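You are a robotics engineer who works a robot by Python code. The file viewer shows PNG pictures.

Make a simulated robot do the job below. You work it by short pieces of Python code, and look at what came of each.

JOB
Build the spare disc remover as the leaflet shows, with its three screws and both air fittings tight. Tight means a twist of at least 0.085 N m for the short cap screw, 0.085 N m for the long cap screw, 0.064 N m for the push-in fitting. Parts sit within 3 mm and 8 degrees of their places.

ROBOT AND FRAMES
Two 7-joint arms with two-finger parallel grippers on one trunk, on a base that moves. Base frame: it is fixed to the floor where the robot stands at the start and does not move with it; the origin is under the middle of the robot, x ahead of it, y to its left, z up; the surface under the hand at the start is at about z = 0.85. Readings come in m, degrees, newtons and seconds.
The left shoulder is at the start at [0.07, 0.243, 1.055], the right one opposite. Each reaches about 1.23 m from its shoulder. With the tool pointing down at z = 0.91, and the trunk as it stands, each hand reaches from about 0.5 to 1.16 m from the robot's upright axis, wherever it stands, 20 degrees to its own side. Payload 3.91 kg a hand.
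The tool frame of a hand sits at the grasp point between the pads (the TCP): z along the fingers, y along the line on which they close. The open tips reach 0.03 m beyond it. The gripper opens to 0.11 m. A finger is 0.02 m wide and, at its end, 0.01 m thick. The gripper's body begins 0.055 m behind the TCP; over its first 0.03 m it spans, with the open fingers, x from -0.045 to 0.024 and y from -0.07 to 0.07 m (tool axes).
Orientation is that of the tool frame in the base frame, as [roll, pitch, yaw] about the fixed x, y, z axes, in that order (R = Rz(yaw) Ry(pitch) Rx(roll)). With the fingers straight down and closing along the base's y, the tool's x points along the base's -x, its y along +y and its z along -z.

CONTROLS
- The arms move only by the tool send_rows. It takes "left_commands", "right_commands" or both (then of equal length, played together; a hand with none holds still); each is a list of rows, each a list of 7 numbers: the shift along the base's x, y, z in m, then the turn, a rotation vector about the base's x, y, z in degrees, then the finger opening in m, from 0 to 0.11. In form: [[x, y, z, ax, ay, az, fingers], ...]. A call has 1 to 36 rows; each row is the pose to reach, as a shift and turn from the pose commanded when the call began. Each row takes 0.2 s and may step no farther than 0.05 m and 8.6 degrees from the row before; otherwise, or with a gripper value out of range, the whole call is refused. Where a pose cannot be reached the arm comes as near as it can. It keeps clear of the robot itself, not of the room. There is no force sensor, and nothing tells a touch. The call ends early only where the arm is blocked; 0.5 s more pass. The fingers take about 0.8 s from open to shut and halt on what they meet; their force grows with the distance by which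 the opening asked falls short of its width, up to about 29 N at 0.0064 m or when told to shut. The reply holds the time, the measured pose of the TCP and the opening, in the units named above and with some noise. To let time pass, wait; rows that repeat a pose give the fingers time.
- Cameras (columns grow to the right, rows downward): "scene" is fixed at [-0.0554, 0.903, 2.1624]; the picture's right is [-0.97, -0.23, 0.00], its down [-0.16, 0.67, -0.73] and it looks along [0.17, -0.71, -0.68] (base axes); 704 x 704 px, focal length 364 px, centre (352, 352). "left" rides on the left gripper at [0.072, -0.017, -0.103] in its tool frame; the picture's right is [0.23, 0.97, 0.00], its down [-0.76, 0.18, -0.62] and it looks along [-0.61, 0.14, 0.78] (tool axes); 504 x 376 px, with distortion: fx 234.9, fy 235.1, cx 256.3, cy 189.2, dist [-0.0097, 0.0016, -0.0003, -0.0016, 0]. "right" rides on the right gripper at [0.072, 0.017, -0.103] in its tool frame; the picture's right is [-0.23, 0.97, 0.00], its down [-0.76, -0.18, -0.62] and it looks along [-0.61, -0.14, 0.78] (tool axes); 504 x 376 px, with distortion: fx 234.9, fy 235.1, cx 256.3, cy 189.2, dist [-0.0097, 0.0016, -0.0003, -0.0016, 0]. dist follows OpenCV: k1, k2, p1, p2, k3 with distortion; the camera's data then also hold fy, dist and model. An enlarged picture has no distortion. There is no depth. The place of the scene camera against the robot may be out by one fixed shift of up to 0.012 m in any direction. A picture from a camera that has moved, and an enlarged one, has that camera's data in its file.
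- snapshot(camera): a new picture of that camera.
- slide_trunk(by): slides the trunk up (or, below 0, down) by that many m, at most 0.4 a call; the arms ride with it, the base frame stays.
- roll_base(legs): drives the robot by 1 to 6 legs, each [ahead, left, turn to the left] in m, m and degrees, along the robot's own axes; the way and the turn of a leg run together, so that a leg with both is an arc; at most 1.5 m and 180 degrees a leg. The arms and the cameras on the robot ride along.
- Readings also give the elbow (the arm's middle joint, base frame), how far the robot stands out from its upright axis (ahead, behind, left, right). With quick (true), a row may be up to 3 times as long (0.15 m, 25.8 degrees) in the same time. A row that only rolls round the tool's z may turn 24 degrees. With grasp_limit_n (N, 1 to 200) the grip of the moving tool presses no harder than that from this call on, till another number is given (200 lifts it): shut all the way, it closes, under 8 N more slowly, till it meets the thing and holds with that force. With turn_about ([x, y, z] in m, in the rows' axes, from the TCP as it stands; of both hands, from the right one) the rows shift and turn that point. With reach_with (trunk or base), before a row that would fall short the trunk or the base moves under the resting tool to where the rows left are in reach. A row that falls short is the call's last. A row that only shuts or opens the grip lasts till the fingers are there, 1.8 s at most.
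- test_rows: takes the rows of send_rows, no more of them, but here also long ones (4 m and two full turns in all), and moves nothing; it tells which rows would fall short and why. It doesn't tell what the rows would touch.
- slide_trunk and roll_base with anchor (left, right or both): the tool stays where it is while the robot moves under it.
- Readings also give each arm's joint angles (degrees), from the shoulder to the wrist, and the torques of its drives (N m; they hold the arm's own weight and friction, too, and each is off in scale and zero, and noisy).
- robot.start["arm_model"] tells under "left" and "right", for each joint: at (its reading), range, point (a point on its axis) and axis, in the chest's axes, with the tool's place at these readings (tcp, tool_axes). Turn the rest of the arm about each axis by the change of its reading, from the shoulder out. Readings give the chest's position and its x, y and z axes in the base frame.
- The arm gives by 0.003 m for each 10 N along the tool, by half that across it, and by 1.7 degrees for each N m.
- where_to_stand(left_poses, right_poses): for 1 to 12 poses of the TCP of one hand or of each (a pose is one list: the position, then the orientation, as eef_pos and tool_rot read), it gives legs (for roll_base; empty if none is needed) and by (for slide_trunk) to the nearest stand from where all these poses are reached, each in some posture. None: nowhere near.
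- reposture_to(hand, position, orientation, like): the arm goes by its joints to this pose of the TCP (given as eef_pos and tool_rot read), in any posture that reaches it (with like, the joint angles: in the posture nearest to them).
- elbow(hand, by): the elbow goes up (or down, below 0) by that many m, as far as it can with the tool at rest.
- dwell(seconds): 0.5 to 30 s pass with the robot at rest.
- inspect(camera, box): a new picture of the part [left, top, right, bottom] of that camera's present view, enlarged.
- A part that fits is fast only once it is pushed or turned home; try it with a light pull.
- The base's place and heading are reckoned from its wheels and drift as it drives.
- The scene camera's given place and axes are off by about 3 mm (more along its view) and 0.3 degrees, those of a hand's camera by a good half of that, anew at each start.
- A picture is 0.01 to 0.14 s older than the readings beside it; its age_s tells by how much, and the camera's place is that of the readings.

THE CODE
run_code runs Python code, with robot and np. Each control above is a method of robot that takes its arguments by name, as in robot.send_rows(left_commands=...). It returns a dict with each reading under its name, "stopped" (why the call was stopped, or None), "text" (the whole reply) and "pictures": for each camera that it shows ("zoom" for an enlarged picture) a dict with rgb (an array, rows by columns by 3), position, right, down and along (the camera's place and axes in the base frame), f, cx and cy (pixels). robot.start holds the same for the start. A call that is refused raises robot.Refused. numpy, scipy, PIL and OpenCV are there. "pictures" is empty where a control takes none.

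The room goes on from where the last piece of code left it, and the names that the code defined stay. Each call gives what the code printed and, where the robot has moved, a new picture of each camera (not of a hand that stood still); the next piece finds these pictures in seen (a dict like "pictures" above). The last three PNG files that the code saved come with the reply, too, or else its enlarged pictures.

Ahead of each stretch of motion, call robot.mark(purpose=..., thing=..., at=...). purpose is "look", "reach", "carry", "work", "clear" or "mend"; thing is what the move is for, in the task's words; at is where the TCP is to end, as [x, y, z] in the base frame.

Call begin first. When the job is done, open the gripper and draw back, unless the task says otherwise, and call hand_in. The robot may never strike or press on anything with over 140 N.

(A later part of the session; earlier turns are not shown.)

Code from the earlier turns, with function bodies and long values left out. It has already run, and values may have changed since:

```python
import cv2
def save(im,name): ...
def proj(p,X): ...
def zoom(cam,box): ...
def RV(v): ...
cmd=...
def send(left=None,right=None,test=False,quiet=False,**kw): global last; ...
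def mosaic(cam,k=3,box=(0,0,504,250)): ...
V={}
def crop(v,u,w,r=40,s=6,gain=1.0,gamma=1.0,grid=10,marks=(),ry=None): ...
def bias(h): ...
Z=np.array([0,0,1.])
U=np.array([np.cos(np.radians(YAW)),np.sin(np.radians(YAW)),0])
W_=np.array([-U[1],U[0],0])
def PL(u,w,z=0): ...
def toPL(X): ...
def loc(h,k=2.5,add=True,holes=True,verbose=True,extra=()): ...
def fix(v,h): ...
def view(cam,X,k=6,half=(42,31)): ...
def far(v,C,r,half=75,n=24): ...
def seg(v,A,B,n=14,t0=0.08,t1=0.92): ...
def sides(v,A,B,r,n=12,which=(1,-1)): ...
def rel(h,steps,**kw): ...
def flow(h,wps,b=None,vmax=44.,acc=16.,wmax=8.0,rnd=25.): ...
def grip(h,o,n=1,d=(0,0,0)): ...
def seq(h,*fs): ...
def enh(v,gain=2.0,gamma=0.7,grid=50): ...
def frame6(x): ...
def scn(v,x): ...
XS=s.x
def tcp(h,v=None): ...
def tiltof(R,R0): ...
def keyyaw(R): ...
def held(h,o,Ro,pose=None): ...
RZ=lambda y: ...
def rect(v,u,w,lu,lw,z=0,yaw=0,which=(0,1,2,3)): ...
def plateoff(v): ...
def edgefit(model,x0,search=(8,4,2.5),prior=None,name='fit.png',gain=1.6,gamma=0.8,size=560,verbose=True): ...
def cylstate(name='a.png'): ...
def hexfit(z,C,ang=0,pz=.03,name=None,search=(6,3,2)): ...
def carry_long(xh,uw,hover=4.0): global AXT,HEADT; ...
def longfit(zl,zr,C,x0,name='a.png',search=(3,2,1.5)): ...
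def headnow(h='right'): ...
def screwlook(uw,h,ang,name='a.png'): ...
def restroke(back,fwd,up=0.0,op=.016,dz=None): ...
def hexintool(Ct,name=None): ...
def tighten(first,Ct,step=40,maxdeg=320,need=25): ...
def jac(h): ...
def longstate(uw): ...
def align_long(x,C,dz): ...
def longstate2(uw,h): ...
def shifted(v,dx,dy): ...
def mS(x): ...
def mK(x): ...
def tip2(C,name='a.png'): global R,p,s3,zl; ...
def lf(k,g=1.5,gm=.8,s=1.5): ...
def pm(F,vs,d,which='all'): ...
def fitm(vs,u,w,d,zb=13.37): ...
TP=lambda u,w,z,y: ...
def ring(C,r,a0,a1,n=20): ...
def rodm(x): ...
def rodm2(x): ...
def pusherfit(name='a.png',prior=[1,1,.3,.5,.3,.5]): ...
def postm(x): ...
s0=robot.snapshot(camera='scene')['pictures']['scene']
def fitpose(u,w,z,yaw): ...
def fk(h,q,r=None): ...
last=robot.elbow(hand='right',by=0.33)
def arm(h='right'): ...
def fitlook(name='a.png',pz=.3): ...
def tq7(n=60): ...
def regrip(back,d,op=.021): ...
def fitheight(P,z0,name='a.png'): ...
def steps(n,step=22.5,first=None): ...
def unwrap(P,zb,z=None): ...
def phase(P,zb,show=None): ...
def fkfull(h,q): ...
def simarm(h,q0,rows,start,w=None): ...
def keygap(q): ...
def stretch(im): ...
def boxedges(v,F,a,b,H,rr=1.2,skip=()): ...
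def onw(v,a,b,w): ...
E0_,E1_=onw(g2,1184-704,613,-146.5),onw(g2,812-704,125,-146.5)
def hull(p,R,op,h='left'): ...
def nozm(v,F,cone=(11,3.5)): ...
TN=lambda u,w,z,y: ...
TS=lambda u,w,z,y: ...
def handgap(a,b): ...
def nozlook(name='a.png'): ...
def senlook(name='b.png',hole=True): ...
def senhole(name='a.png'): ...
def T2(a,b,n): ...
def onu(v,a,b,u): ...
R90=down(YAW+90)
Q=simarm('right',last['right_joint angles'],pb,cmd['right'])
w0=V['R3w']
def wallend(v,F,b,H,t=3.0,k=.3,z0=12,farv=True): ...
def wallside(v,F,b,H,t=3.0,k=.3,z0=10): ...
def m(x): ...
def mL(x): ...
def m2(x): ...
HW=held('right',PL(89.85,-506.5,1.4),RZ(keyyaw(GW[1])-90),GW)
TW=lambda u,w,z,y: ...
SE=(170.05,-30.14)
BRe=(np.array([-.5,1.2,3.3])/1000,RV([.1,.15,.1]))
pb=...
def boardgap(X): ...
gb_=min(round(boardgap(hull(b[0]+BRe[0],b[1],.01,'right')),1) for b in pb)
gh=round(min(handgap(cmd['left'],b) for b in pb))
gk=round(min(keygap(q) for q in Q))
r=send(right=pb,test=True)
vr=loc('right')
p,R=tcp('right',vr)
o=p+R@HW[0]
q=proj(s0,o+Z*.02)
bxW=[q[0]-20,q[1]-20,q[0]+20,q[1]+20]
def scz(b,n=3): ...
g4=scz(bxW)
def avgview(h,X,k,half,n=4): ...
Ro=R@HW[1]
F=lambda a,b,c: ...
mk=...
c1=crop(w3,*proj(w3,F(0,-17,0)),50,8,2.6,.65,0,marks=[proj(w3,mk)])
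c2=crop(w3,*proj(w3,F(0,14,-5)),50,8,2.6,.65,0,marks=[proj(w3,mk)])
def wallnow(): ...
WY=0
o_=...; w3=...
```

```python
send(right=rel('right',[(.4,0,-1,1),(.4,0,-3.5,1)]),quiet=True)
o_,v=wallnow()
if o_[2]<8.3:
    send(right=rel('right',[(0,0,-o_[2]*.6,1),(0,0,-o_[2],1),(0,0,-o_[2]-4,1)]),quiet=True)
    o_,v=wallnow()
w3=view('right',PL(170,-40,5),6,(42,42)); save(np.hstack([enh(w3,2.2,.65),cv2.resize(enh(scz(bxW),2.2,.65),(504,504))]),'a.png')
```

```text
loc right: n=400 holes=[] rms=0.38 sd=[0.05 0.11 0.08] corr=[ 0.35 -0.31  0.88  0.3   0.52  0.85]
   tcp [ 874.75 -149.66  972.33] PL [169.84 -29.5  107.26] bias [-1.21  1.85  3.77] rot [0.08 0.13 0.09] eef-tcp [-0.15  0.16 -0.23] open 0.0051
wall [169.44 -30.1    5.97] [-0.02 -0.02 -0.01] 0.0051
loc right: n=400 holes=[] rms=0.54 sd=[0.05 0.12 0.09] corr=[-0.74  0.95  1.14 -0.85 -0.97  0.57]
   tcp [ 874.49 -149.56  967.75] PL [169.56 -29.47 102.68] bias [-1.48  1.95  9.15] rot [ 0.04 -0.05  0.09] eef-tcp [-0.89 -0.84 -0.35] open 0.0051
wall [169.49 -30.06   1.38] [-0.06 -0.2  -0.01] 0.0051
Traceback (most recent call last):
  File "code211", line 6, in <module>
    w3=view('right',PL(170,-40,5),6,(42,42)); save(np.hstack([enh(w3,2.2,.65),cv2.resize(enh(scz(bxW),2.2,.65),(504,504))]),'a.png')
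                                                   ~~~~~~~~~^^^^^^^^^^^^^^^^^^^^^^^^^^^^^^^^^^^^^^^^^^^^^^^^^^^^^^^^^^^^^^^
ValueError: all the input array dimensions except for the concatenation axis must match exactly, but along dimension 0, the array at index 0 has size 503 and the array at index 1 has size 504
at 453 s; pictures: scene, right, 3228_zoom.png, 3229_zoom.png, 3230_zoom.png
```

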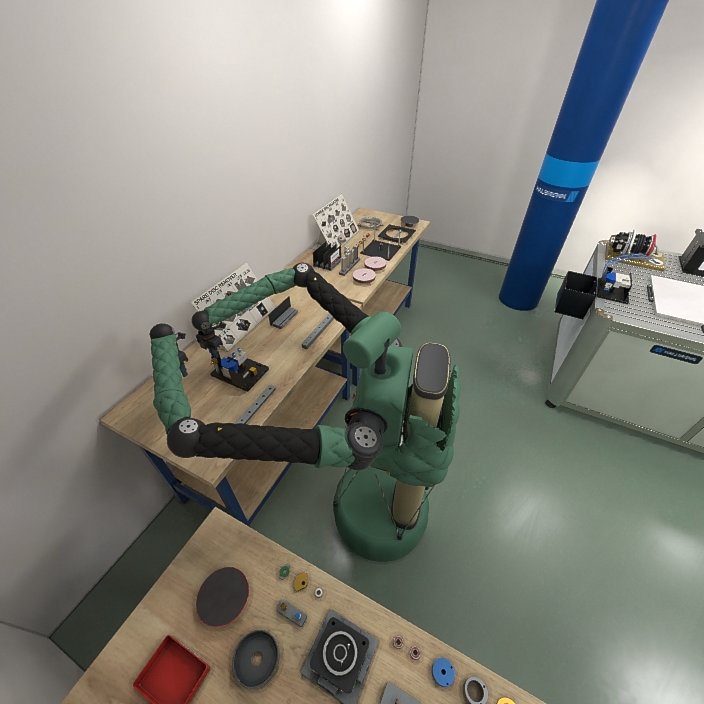

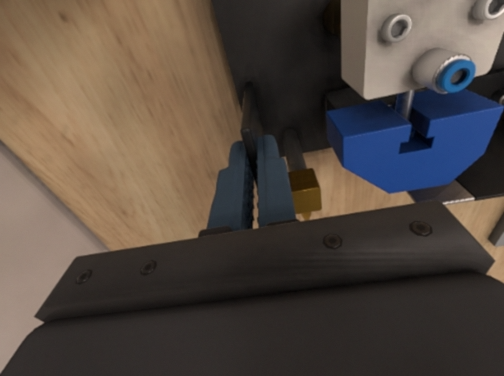

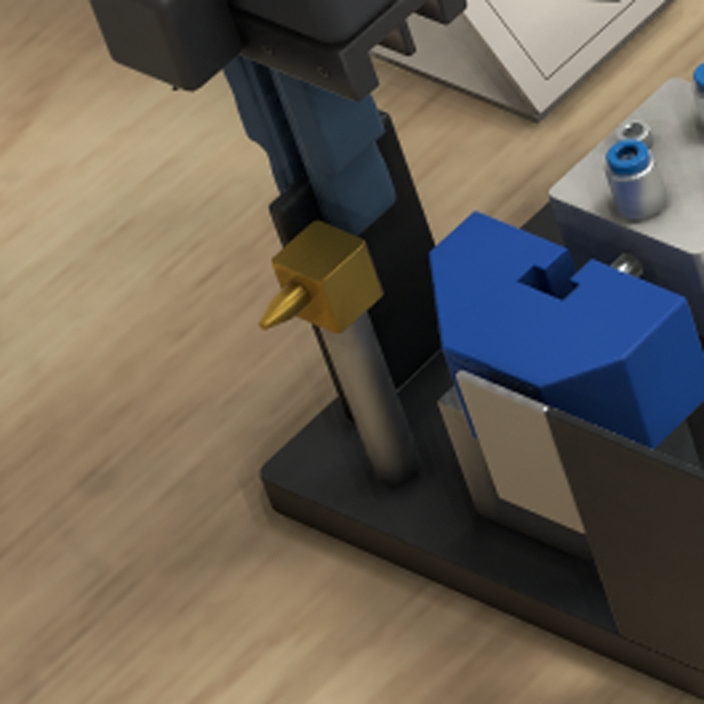

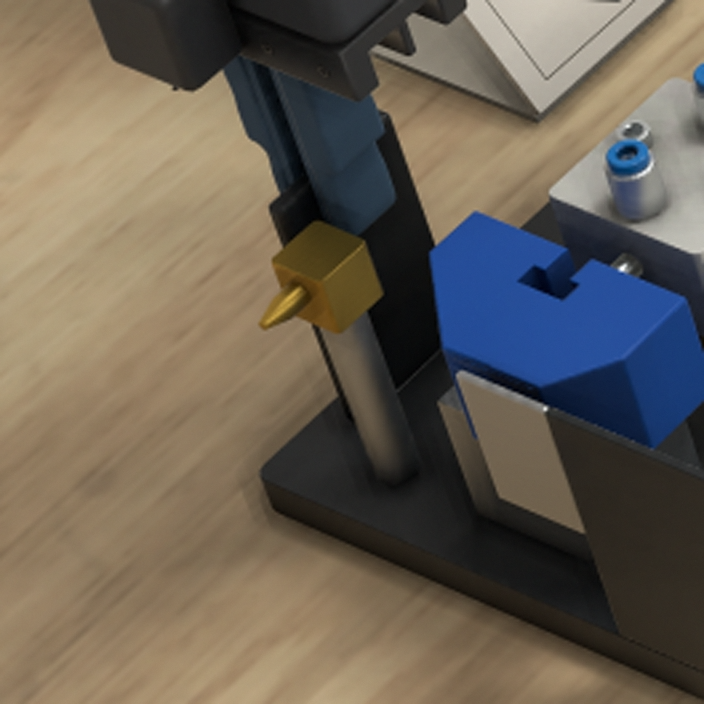

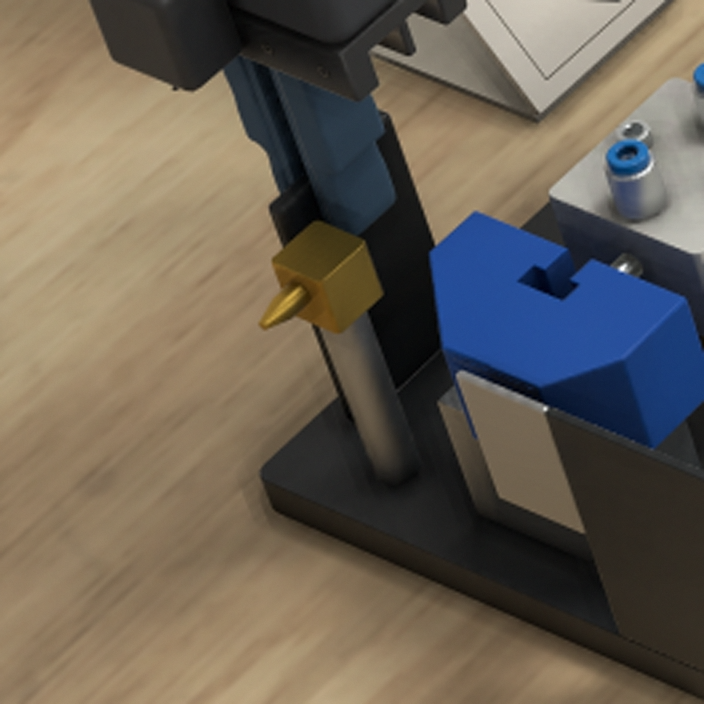

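```python
w3=avgview('right',PL(170,-40,5),6,(42,31)); g4=scz(bxW)
c1=crop(w3,*proj(w3,PL(168,-40,0)),110,2.5,2.4,.65,0,marks=[proj(w3,np.array([PL(167,-54,0),PL(173,-54,0),PL(167,-45,0)]))])
c2=crop(g4,*proj(g4,PL(165,-20,5)),70,550/140,2.6,.65,0,marks=[proj(g4,np.array([PL(167,-6,0),PL(167,-30,0),PL(167,-40,0),PL(173,-6,0),PL(180,0,0),PL(160,24,0),PL(167,-6,91.7)]))])
save(np.hstack([c1[:548],c2[:548]]),'a.png')
```

```text
at 453 s; pictures: a.png
```

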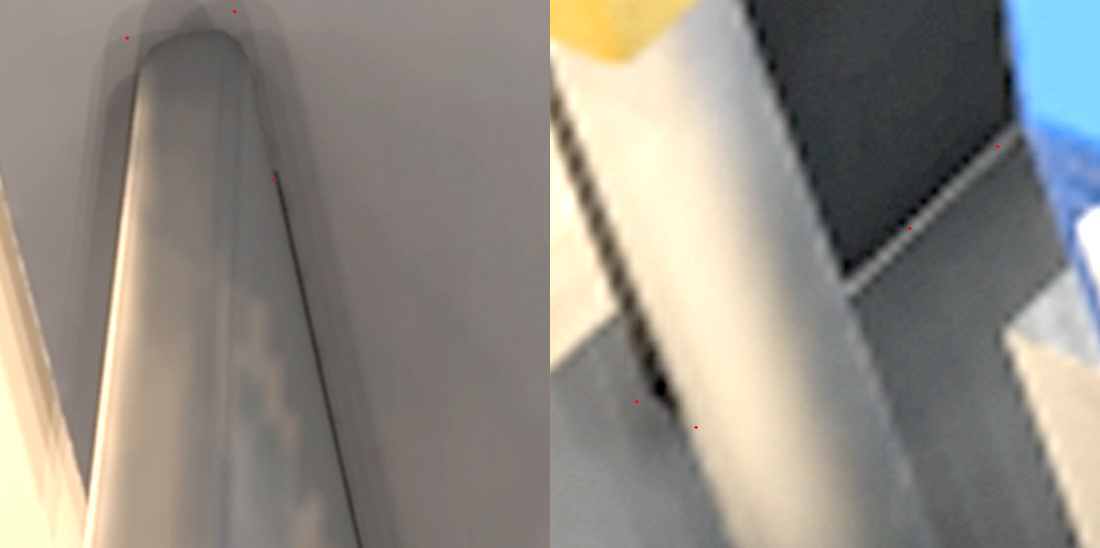

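```python
p,R=tcp('right',v); gW2=PL(138.1,-514.5,88.3); BRw=(np.array([-.3,.8,3.2])/1000,RV([.15,.08,.08]))
pb=seq('right',lambda:grip('right',.015,1,(-.5,0,5)),lambda:flow('right',[(p+Z*.048,None,.016,20),(PL(158,-200,150),R90,.022),(gW2+Z*.052,R90,.022),(gW2,R90,.02,18)],BRw,rnd=22))
Q=simarm('right',last['right_joint angles'],pb,cmd['right']); gk=round(min(keygap(q) for q in Q)); gb_=min(round(boardgap(hull(b[0]+BRw[0],b[1],.02,'right')),1) for b in pb); print('key gap',gk,'board',gb_,Q[-1].round(0))
for b in pb: print(toPL(b[0]+BRw[0]).round(0),end='')
r=send(right=pb,test=True); assert 'every row' in r['text'] and gk>110 and gb_>20
robot.mark(purpose='reach',thing='long wall',at=gW2.tolist())
send(right=pb,quiet=True); arm(); vr=loc('right')
w1=V['W4']=fix(mosaic('right',4,(190,0,320,230)),'right')
def mL2(x):
    F=frame6([x[0],-506.5,0,x[1],0,x[2]])[0]; H=x[3]; t=3;k=.3
    return [seg(w1,F(t-k,-70,H-k),F(t-k,35,H-k),24),seg(w1,F(-t+.5,-70,H),F(-t+.5,35,H),24),seg(w0,F(t-k,45,H-k),F(t-k,99,H-k),12)]
xL2=edgefit(mL2,[138,0,0,75],search=(8,5,3,2),prior=[2,.5,.3,2],name='a.png',gain=1.6,gamma=.7,size=700)
```

```text
key gap 179 board 81.7 [ 121.   73. -118.   96.   98.  -90.  -56.]
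[170. -30. 102.][170. -30. 112.][170. -30. 132.][169. -39. 148.][167. -69. 151.][ 164. -111.  150.][ 161. -154.  150.][ 158. -196.  150.][ 156. -239.  149.][ 153. -282.  147.][ 150. -324.  146.][ 147. -367.  145.][ 145. -410.  144.][ 142. -452.  142.][ 140. -490.  141.][ 138. -511.  133.][ 138. -514.  116.][ 138. -514.   99.][ 138. -514.   88.]every row is in reach
right [118.9, 73.4, -116.7, 96.3, 97.6, -89.9, -55.4] elbow [-308. -764.  279.] ['[230.0, -110.0]']
loc right: n=400 holes=[] rms=0.21 sd=[0.13 0.1  0.05] corr=[ 1.16  0.27  0.2  -0.73 -1.17 -0.25]
   tcp [ 730.4  -613.64  953.33] PL [ 137.7  -514.35   88.26] bias [-0.66  1.04  3.16] rot [ 0.21  0.03 -0.22] eef-tcp [-1.9  -0.06 -1.63] open 0.0198
fit [137.62   0.11  -0.08  75.79] res px [0.9, 1.4, 0.0]
at 458 s; pictures: scene, right, a.png
```

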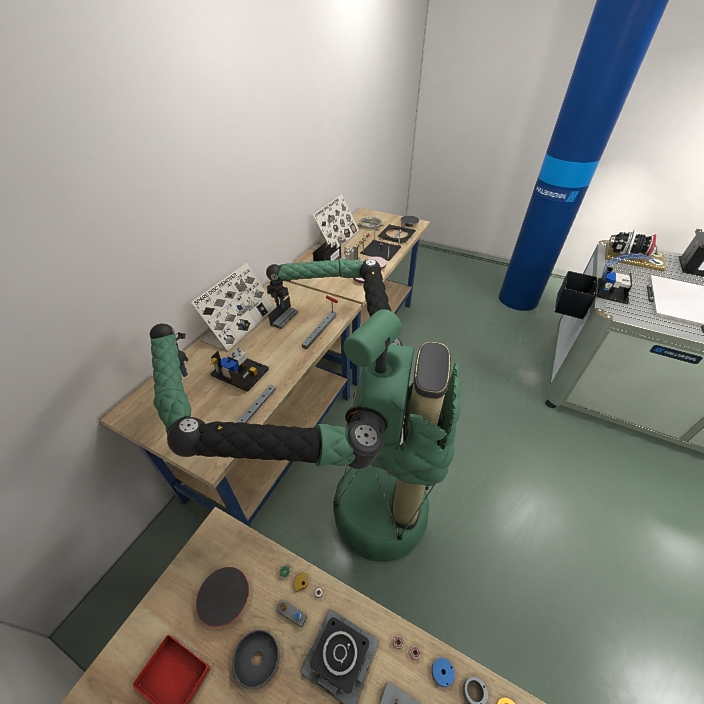

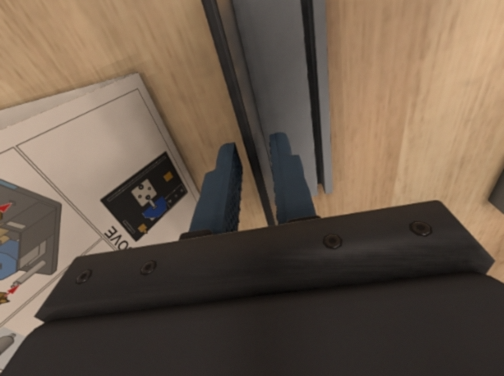

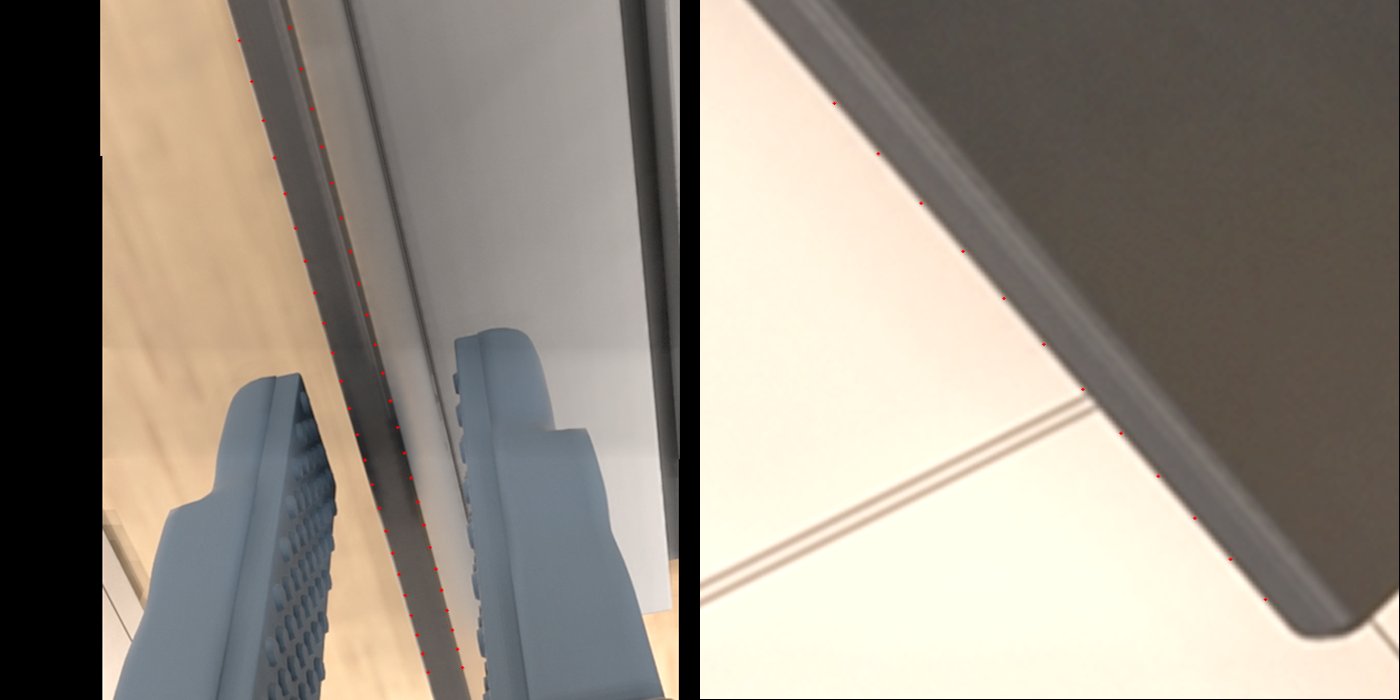

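```python
send(right=grip('right',0,1),quiet=True); print(last['right_opening'])
vr=loc('right'); GW=tcp('right',vr); w1=V['W5']=fix(mosaic('right',4,(190,0,320,230)),'right')
def mL3(x):
    F=frame6([x[0],-506.5,0,x[1],0,0])[0]; H=75.8; t=3;k=.3
    return [seg(w1,F(t-k,-76,H-k),F(t-k,-24,H-k),24),seg(w1,F(-t+.3,-76,H-.2),F(-t+.3,-24,H-.2),24)]
x3=edgefit(mL3,[137.6,0],search=(5,3,2),prior=[2,.5],name='a.png',gain=1.6,gamma=.7,size=500); print('tool yaw',keyyaw(GW[1]))
HW=held('right',PL(x3[0],-506.5,0),RZ(x3[1]),GW); print(HW[0]*1000)
SL=(68.0,-129.15); br=bias('right'); BRl=(np.array([-.6,1.6,3.6])/1000,RV([0,.2,.1]))
pb=flow('right',[(GW[0]+Z*.032+BRl[0]-br[0],None,0,12),(*TW(115,-410,52,-25),0),(*TW(72,-210,55,-84),0),(*TW(SL[0],SL[1]-3,48,-90),0),(*TW(*SL,19,-90),0,14)],BRl,rnd=14)
Q=simarm('right',last['right_joint angles'],pb,cmd['right']); gk=round(min(keygap(q) for q in Q)); print('key gap',gk,Q[-1].round(0),'hands',round(min(handgap(cmd['left'],b) for b in pb)))
for b in pb:
    p_,R_=b[0]+BRl[0],BRl[1]@b[1]; o=p_+R_@HW[0]; Ro=R_@HW[1]; ends=np.array([o+Ro@np.array([0,s,-12])/1000 for s in (-100,100)])
    print(toPL(ends[0]).round(0),toPL(ends[1]).round(0),round(boardgap(ends)))
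r=send(right=pb,test=True)
```

```text
0.0059
loc right: n=400 holes=[] rms=0.17 sd=[0.11 0.09 0.04] corr=[ 1.13  0.52  0.16 -0.7  -1.08 -0.13]
   tcp [ 730.57 -613.59  953.02] PL [ 137.86 -514.27   87.95] bias [-0.48  1.08  2.85] rot [ 0.25  0.06 -0.19] eef-tcp [-1.87 -0.41 -1.52] open 0.0059
fit [137.53  -0.12] res px [0.6, 0.5]
tool yaw 89.72689854052865
[-7.6091  0.3602 87.9632]
key gap 179 [ 119.   46. -116.  108.  107.  -80.   70.] hands 149
[ 137. -607.   -2.] [ 137. -407.   -3.] 81
[ 137. -606.   10.] [ 137. -406.    9.] 83
[ 135. -601.   20.] [ 137. -401.   19.] 86
[ 120. -580.   26.] [ 143. -382.   25.] 83
[ 100. -548.   32.] [ 149. -355.   31.] 80
[  81. -515.   38.] [ 155. -329.   38.] 78
[  63. -482.   40.] [ 161. -308.   40.] 74
[  46. -448.   41.] [ 167. -289.   41.] 69
[  31. -413.   41.] [ 172. -271.   41.] 65
[  16. -376.   41.] [ 175. -255.   41.] 63
[   3. -339.   42.] [ 177. -240.   42.] 61
[  -8. -301.   42.] [ 177. -226.   42.] 62
[ -19. -262.   43.] [ 175. -213.   43.] 63
[ -27. -223.   43.] [ 172. -200.   43.] 66
[ -29. -184.   40.] [ 170. -172.   40.] 66
[ -31. -149.   37.] [ 169. -145.   37.] 66
[ -32. -133.   30.] [ 168. -133.   30.] 64
[ -32. -130.   17.] [ 168. -130.   17.] 59
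[ -32. -129.    7.] [ 168. -129.    7.] 56
every row is in reach
at 458 s; pictures: scene, right, a.png
```

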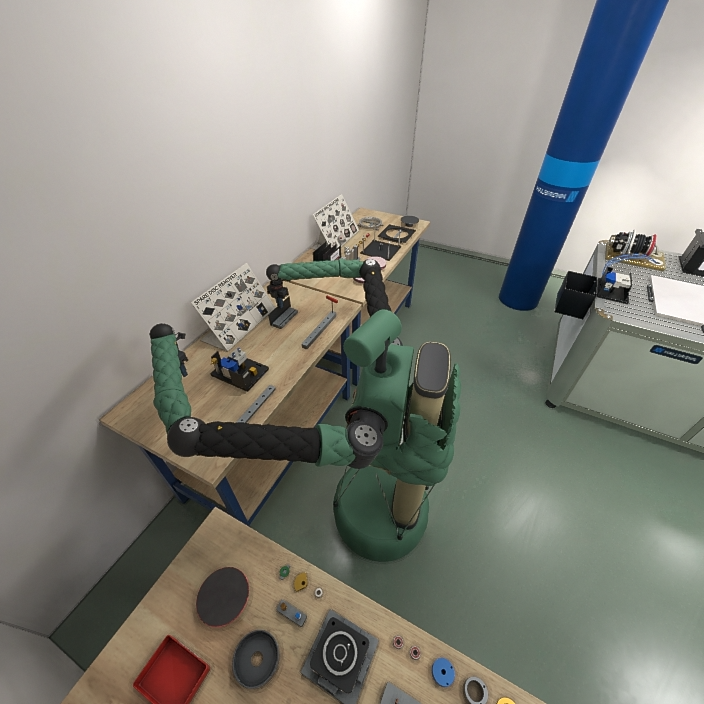

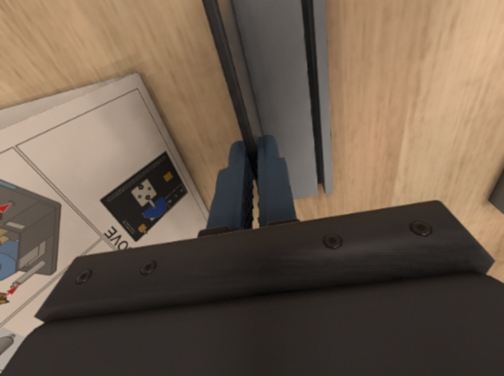

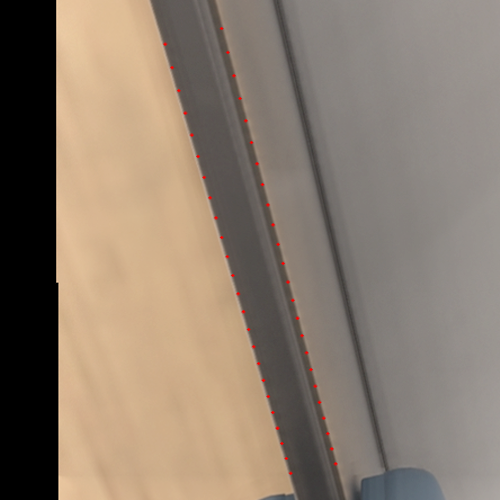

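```python
robot.mark(purpose='carry',thing='long wall',at=TW(*SL,0,-90)[0].tolist())
send(right=pb,quiet=True); arm(); WY=-90
o_,v=wallnow(); plateoff(v); p,R=tcp('right',v); o=p+R@HW[0]; Ro=R@HW[1]; F=lambda a,b,c:o+Ro@np.array([a,b,c])/1000
w3=V['W6']=fix(mosaic('right',6,(200,0,290,140)),'right')
mk=np.array([F(-3,b,c) for b,c in ((-77,0),(-47,0),(-77,-12),(-47,-12),(-62,-12),(-30,0),(-20,0))]+[F(a,b,75.8) for a in (-3,3) for b in (-75,-60,-45,-30)]+[PL(6+a,SL[1]+3.2,0) for a in (-15.2,0,15.2)])
im=enh(w3,2.4,.65).copy()
for q in proj(w3,mk): cv2.circle(im,tuple(np.round(q).astype(int)),1,(255,0,0),-1)
save(im,'a.png')
q=proj(s0,o+Z*.02); bxL=[q[0]-28,q[1]-28,q[0]+28,q[1]+28]; g5=scz(bxL); save(enh(g5,2.2,.65),'b.png')
```

```text
right [120.0, 45.7, -117.4, 108.4, 107.6, -78.8, 69.5] elbow [-164. -578.  389.] ['[110.0, -240.0]']
loc right: n=400 holes=[] rms=0.27 sd=[0.11 0.09 0.11] corr=[ 0.33  0.82  0.79 -2.3   0.64  0.81]
   tcp [ 744.03 -220.4   971.97] PL [  59.22 -128.78  106.9 ] bias [-1.41  2.54  3.55] rot [0.04 0.15 0.19] eef-tcp [-0.33 -0.   -1.47] open 0.0059
wall [  67.04 -128.33   18.96] [ 0.04 -0.05  0.09] 0.0059
plate landmarks off by {}
at 463 s; pictures: scene, right, a.png, b.png
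```

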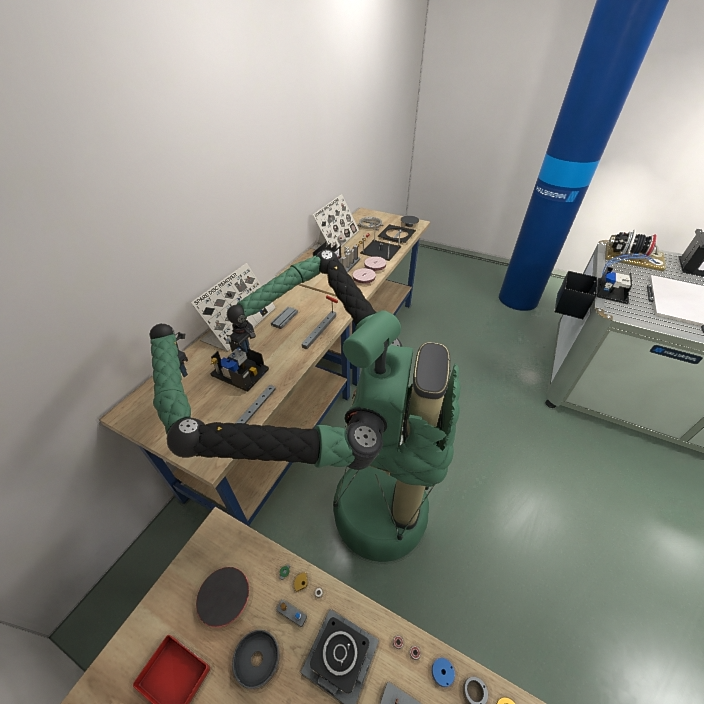

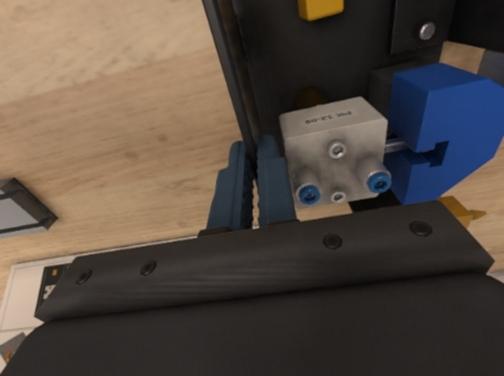

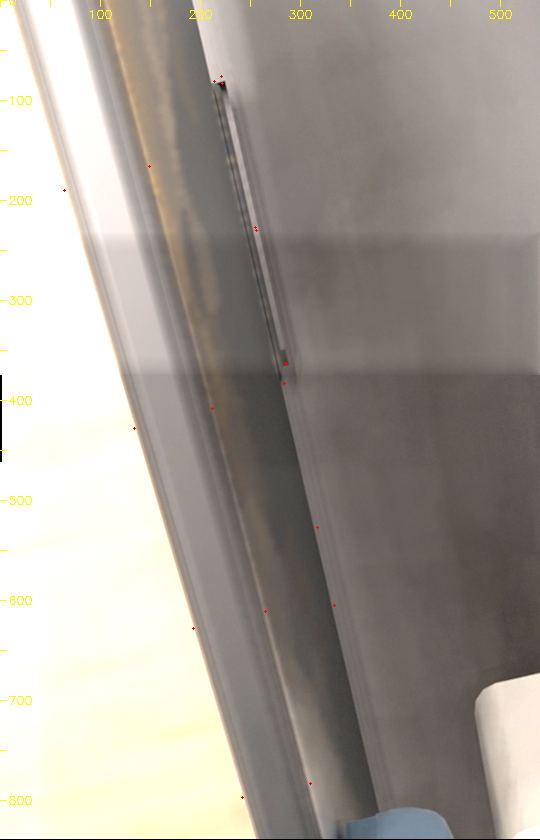

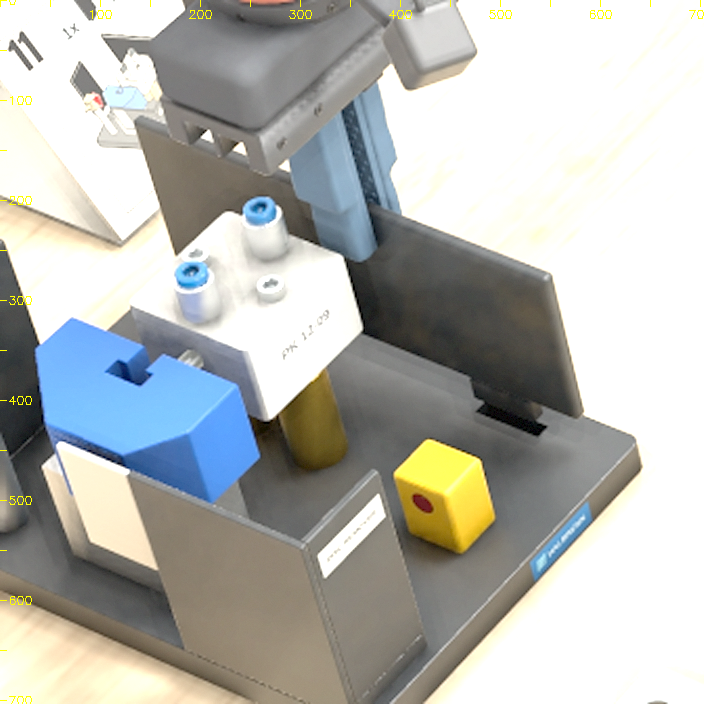

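```python
send(right=rel('right',[(.9,-.85,-1.5,1),(.9,-.85,-4,1)]),quiet=True)
def longlook():
    global F,w3,g5
    o_,v=wallnow(); p,R=tcp('right',v); o=p+R@HW[0]; Ro=R@HW[1]; F=lambda a,b,c:o+Ro@np.array([a,b,c])/1000
    w3=avgview('right',PL(6,-127,3),6,(42,31))
    mk=np.array([F(-3,b,c) for b,c in ((-77,0),(-47,0),(-77,-12),(-47,-12),(-62,-12),(-70,-12),(-54,-12))]); mk2=np.array([PL(6+a,SL[1]+3.2,0) for a in (-15.2,-8,0,8,15.2)])
    ims=[]
    for X in (PL(-7,-126.5,0),PL(20,-126.5,0)):
        q=proj(w3,X); c=crop(w3,*q,32,8,2.6,.65,0,marks=[proj(w3,mk)]).copy()
        for t in proj(w3,mk2): cv2.circle(c,tuple(np.round((t-np.round(q)+32.5)*8-.5).astype(int)),2,(0,255,0),-1)
        ims.append(c)
    save(np.hstack(ims),'a.png'); g5=scz(bxL); return o_
o_=longlook()
def mS(x):
    G=frame6([x[0],o_[1],x[1],-90,x[2],0])[0]
    return [seg(g5,G(2.7,-98,75.5),G(2.7,-35,75.5),16),seg(g5,G(2.7,60,75.5),G(2.7,98,75.5),10),seg(g5,G(2.7,-99.7,3),G(2.7,-99.7,73),14),seg(g5,G(-2.7,99.7,30),G(-2.7,99.7,73),10)]
xs5=edgefit(mS,[o_[0],o_[2],0],search=(5,3,2),name='b.png',gain=1.8,gamma=.7,size=700)
x6=edgefit(lambda y:rect(g5,6+y[0],SL[1]+y[1],30.4,6.4,which=(1,2,3)),[0,0],search=(4,2),name=None)
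```

```text
loc right: n=400 holes=[] rms=0.23 sd=[0.1  0.09 0.11] corr=[ 0.76  0.98  0.52 -1.73  0.43  0.71]
   tcp [ 744.95 -222.1   968.19] PL [  60.52 -130.22  103.12] bias [-1.17  1.87  3.77] rot [0.06 0.16 0.19] eef-tcp [ 0.15 -1.2  -0.29] open 0.0059
wall [  68.32 -129.75   15.17] [ 0.06 -0.04  0.09] 0.0059
fit [69.54 14.11 -0.42] res px [0.0, 0.2, 0.2, 2.2]
fit [0.41 0.24] res px [0.3, 0.0, 0.2]
at 463 s; pictures: scene, right, a.png, b.png
```

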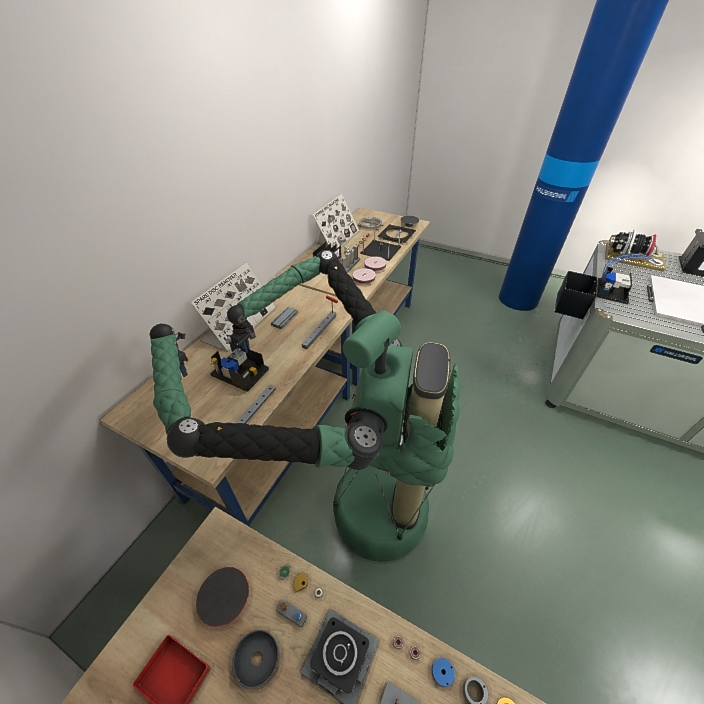

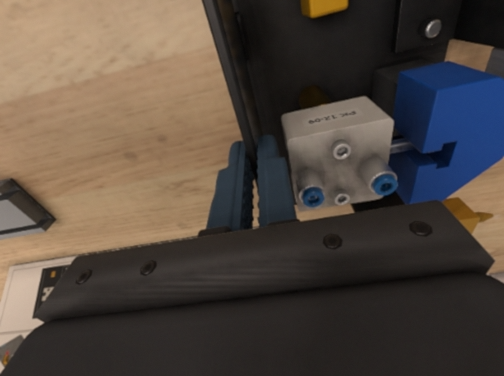

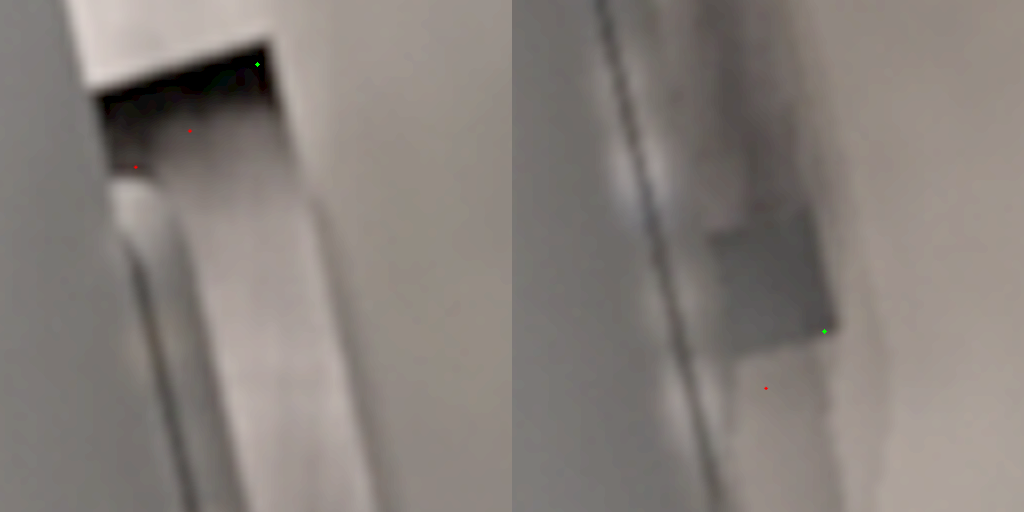

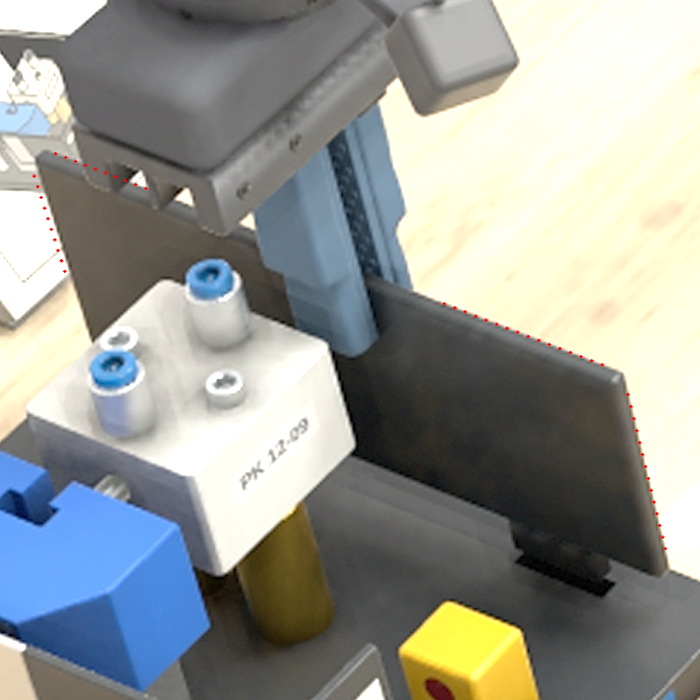

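```python
w6=fix(mosaic('right',6,(196,0,280,145)),'right')
def mW(x):
    G=frame6([68.8,x[0],15.2,-90+x[1],0,x[2]])[0]; t=x[3]
    return [seg(w6,G(t-.15,-80,75.3),G(t-.15,-22,75.3),24,0,1),seg(w6,G(-t+.15,-80,75.5),G(-t+.15,-22,75.5),24,0,1),seg(w6,G(-t,-92,.8),G(-t,-79,.8),8,0,1),seg(w6,G(-t,-44,.8),G(-t,8,.8),24,0,1)]
for v0 in (-129.75,-130.1):
    x7=edgefit(mW,[v0,.09,0,3.0],search=(4,2),prior=[1,1,1,.1],name='a.png',gain=2.2,gamma=.65,size=800)
p,R=tcp('right'); print('tool yaw',keyyaw(R))
# plate's long edge as a reference line in the same picture is hidden; check the map with the sensor and the cylinder instead
z=view('right',PL(62,-81.1,90.7)); edgefit(lambda x:[far(z,PL(x[0],x[1],90.3),.00493,80)]+sides(z,PL(x[0],x[1],86),PL(x[0],x[1],89.7),.00493,n=5),[62.05,-81.1],search=(4,2),name=None)
```

```text
fit [-130.09    0.09   -0.13    3.01] res px [0.1, 0.1, 0.2, 0.1]
fit [-130.11    0.08   -0.13    3.02] res px [0.1, 0.2, 0.2, 0.0]
tool yaw -0.05580517779903083
fit [ 61.99 -81.02] res px [0.2, 0.2, 0.0]
at 463 s; pictures: a.png
```

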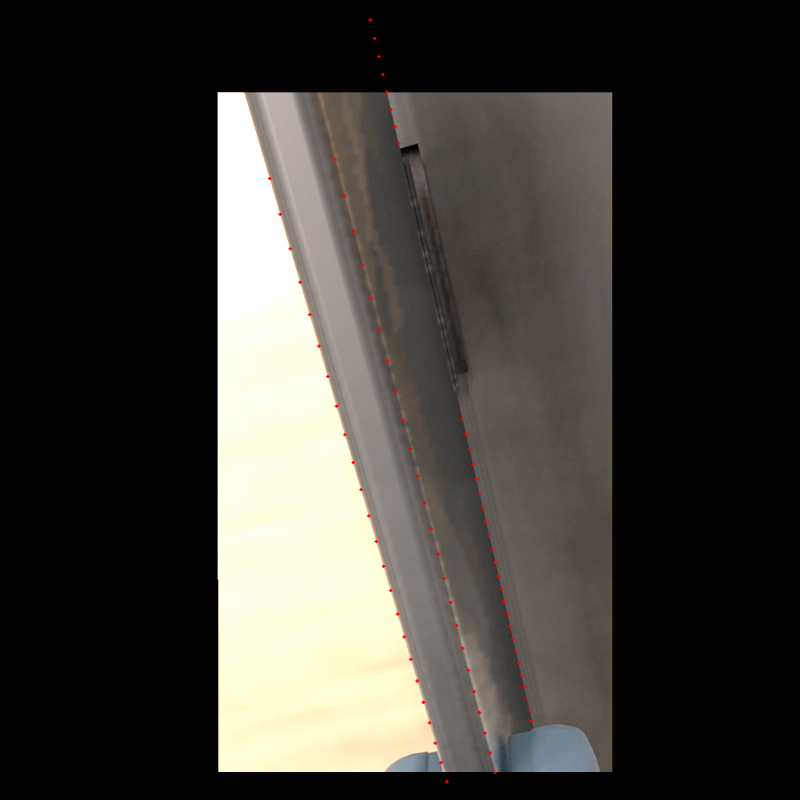

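```python
p,R=tcp('right'); HW=held('right',PL(68.75,-130.1,15.17),frame6([0,0,0,-90+.08,0,-.13])[1],(p,R)); print(HW[0]*1000)
send(right=[(cmd['right'][0]+(-.6*U+.85*W_-1.2*Z)/1000,RV([0,0,-.1])@cmd['right'][1],0)],quiet=True)
o_=longlook()
```

```text
[-8.0379  0.0085 87.9657]
loc right: n=400 holes=[] rms=0.26 sd=[0.1  0.09 0.11] corr=[-1.14  0.15  1.84 -2.24  0.    0.12]
   tcp [ 744.28 -221.66  967.24] PL [  59.76 -129.94  102.17] bias [-1.45  1.35  4.02] rot [0.05 0.14 0.29] eef-tcp [-0.08 -0.94 -1.64] open 0.0059
wall [  68.03 -129.84   14.22] [-0.14  0.01  0.08] 0.0059
at 464 s; pictures: scene, a.png
```

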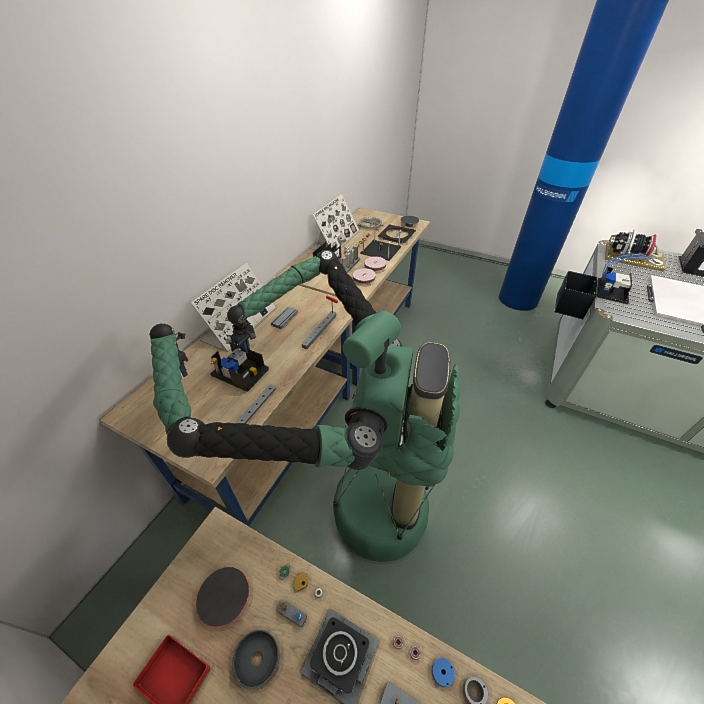

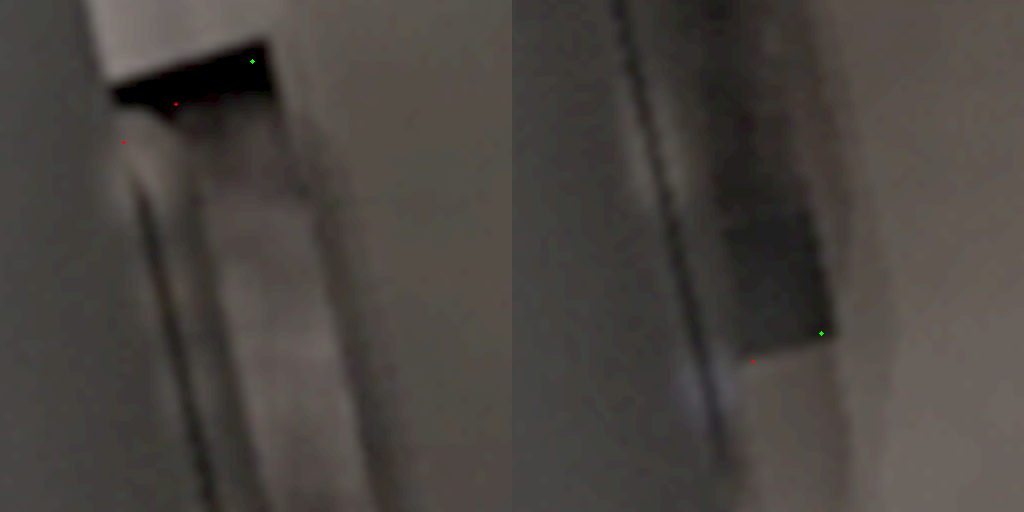

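```python
send(right=rel('right',[(-.05,.7,-.6,1)]),quiet=True)
o_=longlook()
d=np.array([67.95-o_[0],-129.05-o_[1]]); print(d)
if np.abs(d).max()<.5:
    d=d*(np.abs(d)>.12)
    send(right=rel('right',[(d[0],d[1],-2,1),(d[0],d[1],-5.5,1)]),quiet=True)
    o_=longlook()
```

```text
loc right: n=400 holes=[] rms=0.25 sd=[0.11 0.09 0.1 ] corr=[-0.24  0.89  1.57 -0.19 -0.74  2.83]
   tcp [ 744.72 -220.41  965.73] PL [  59.9  -128.63  100.66] bias [-1.12  1.9   3.11] rot [0.06 0.17 0.29] eef-tcp [ 0.08  0.01 -0.23] open 0.0059
wall [  68.12 -128.52   12.71] [-0.13  0.04  0.07] 0.0059
[-0.17 -0.53]
at 464 s; pictures: scene, a.png
```

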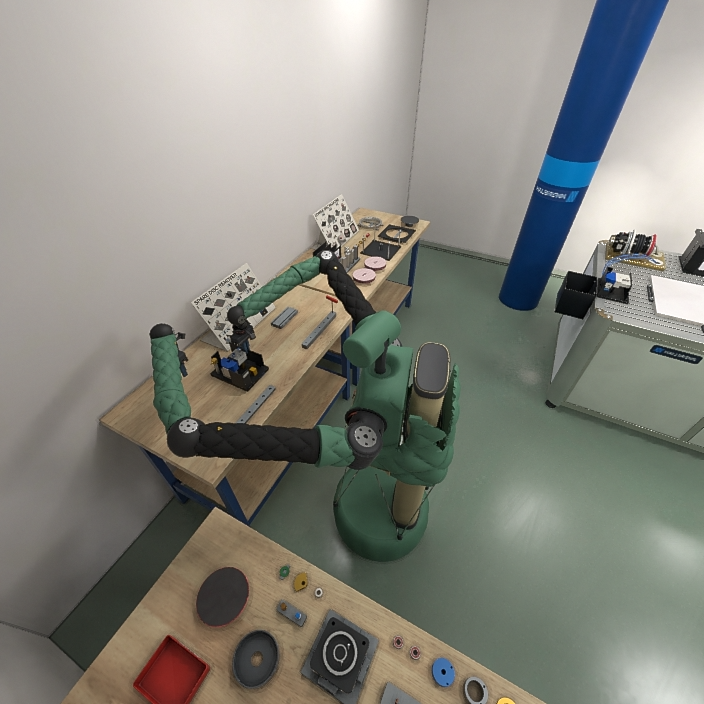

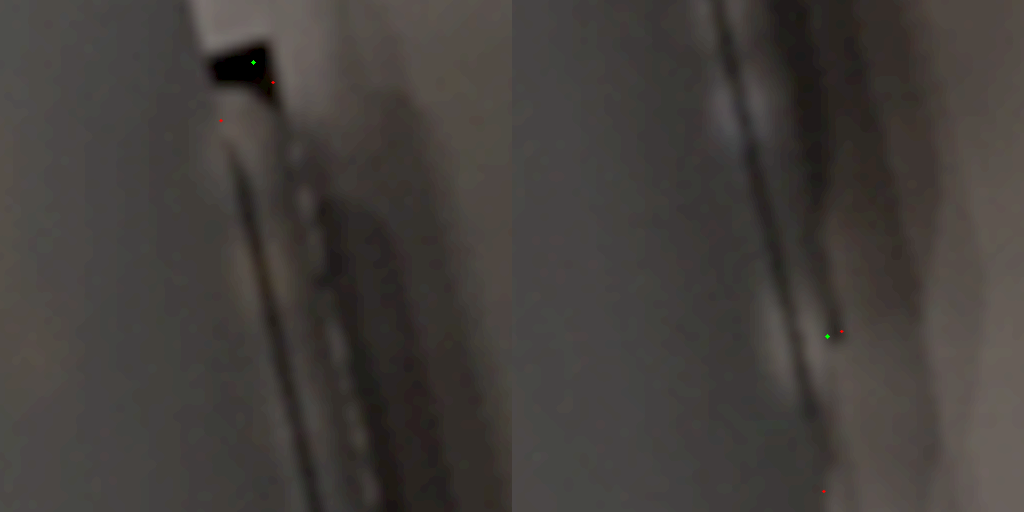

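```python
send(right=rel('right',[(-.1,-.35,-1.2,1),(-.1,-.35,-4.5,1)]),quiet=True)
o_=longlook()
if o_[2]<9.3:
    send(right=rel('right',[(0,0,-o_[2]*.55,1),(0,0,-o_[2],1),(0,0,-o_[2]-5,1)]),quiet=True)
    o_=longlook()
save(enh(g5,2.2,.65),'b.png')
```

```text
loc right: n=400 holes=[] rms=0.25 sd=[0.12 0.1  0.12] corr=[-0.12  1.05  0.38 -0.16 -0.81  0.2 ]
   tcp [ 744.46 -221.03  961.84] PL [  59.79 -129.3    96.77] bias [-1.21  1.59  3.72] rot [0.06 0.17 0.29] eef-tcp [-1.26 -0.37 -1.44] open 0.0059
wall [  68.01 -129.19    8.82] [-0.13  0.04  0.08] 0.0059
loc right: n=400 holes=[] rms=0.24 sd=[0.11 0.1  0.12] corr=[ 0.48  0.27  0.39 -2.39 -0.    0.25]
   tcp [ 744.22 -221.23  953.19] PL [  59.6  -129.55   88.13] bias [-1.45  1.4   8.9 ] rot [-0.    0.07  0.29] eef-tcp [-0.12  1.03 -1.29] open 0.0059
wall [  67.98 -129.49    0.19] [-0.19 -0.05  0.08] 0.0059
at 466 s; pictures: scene, right, a.png, b.png
```

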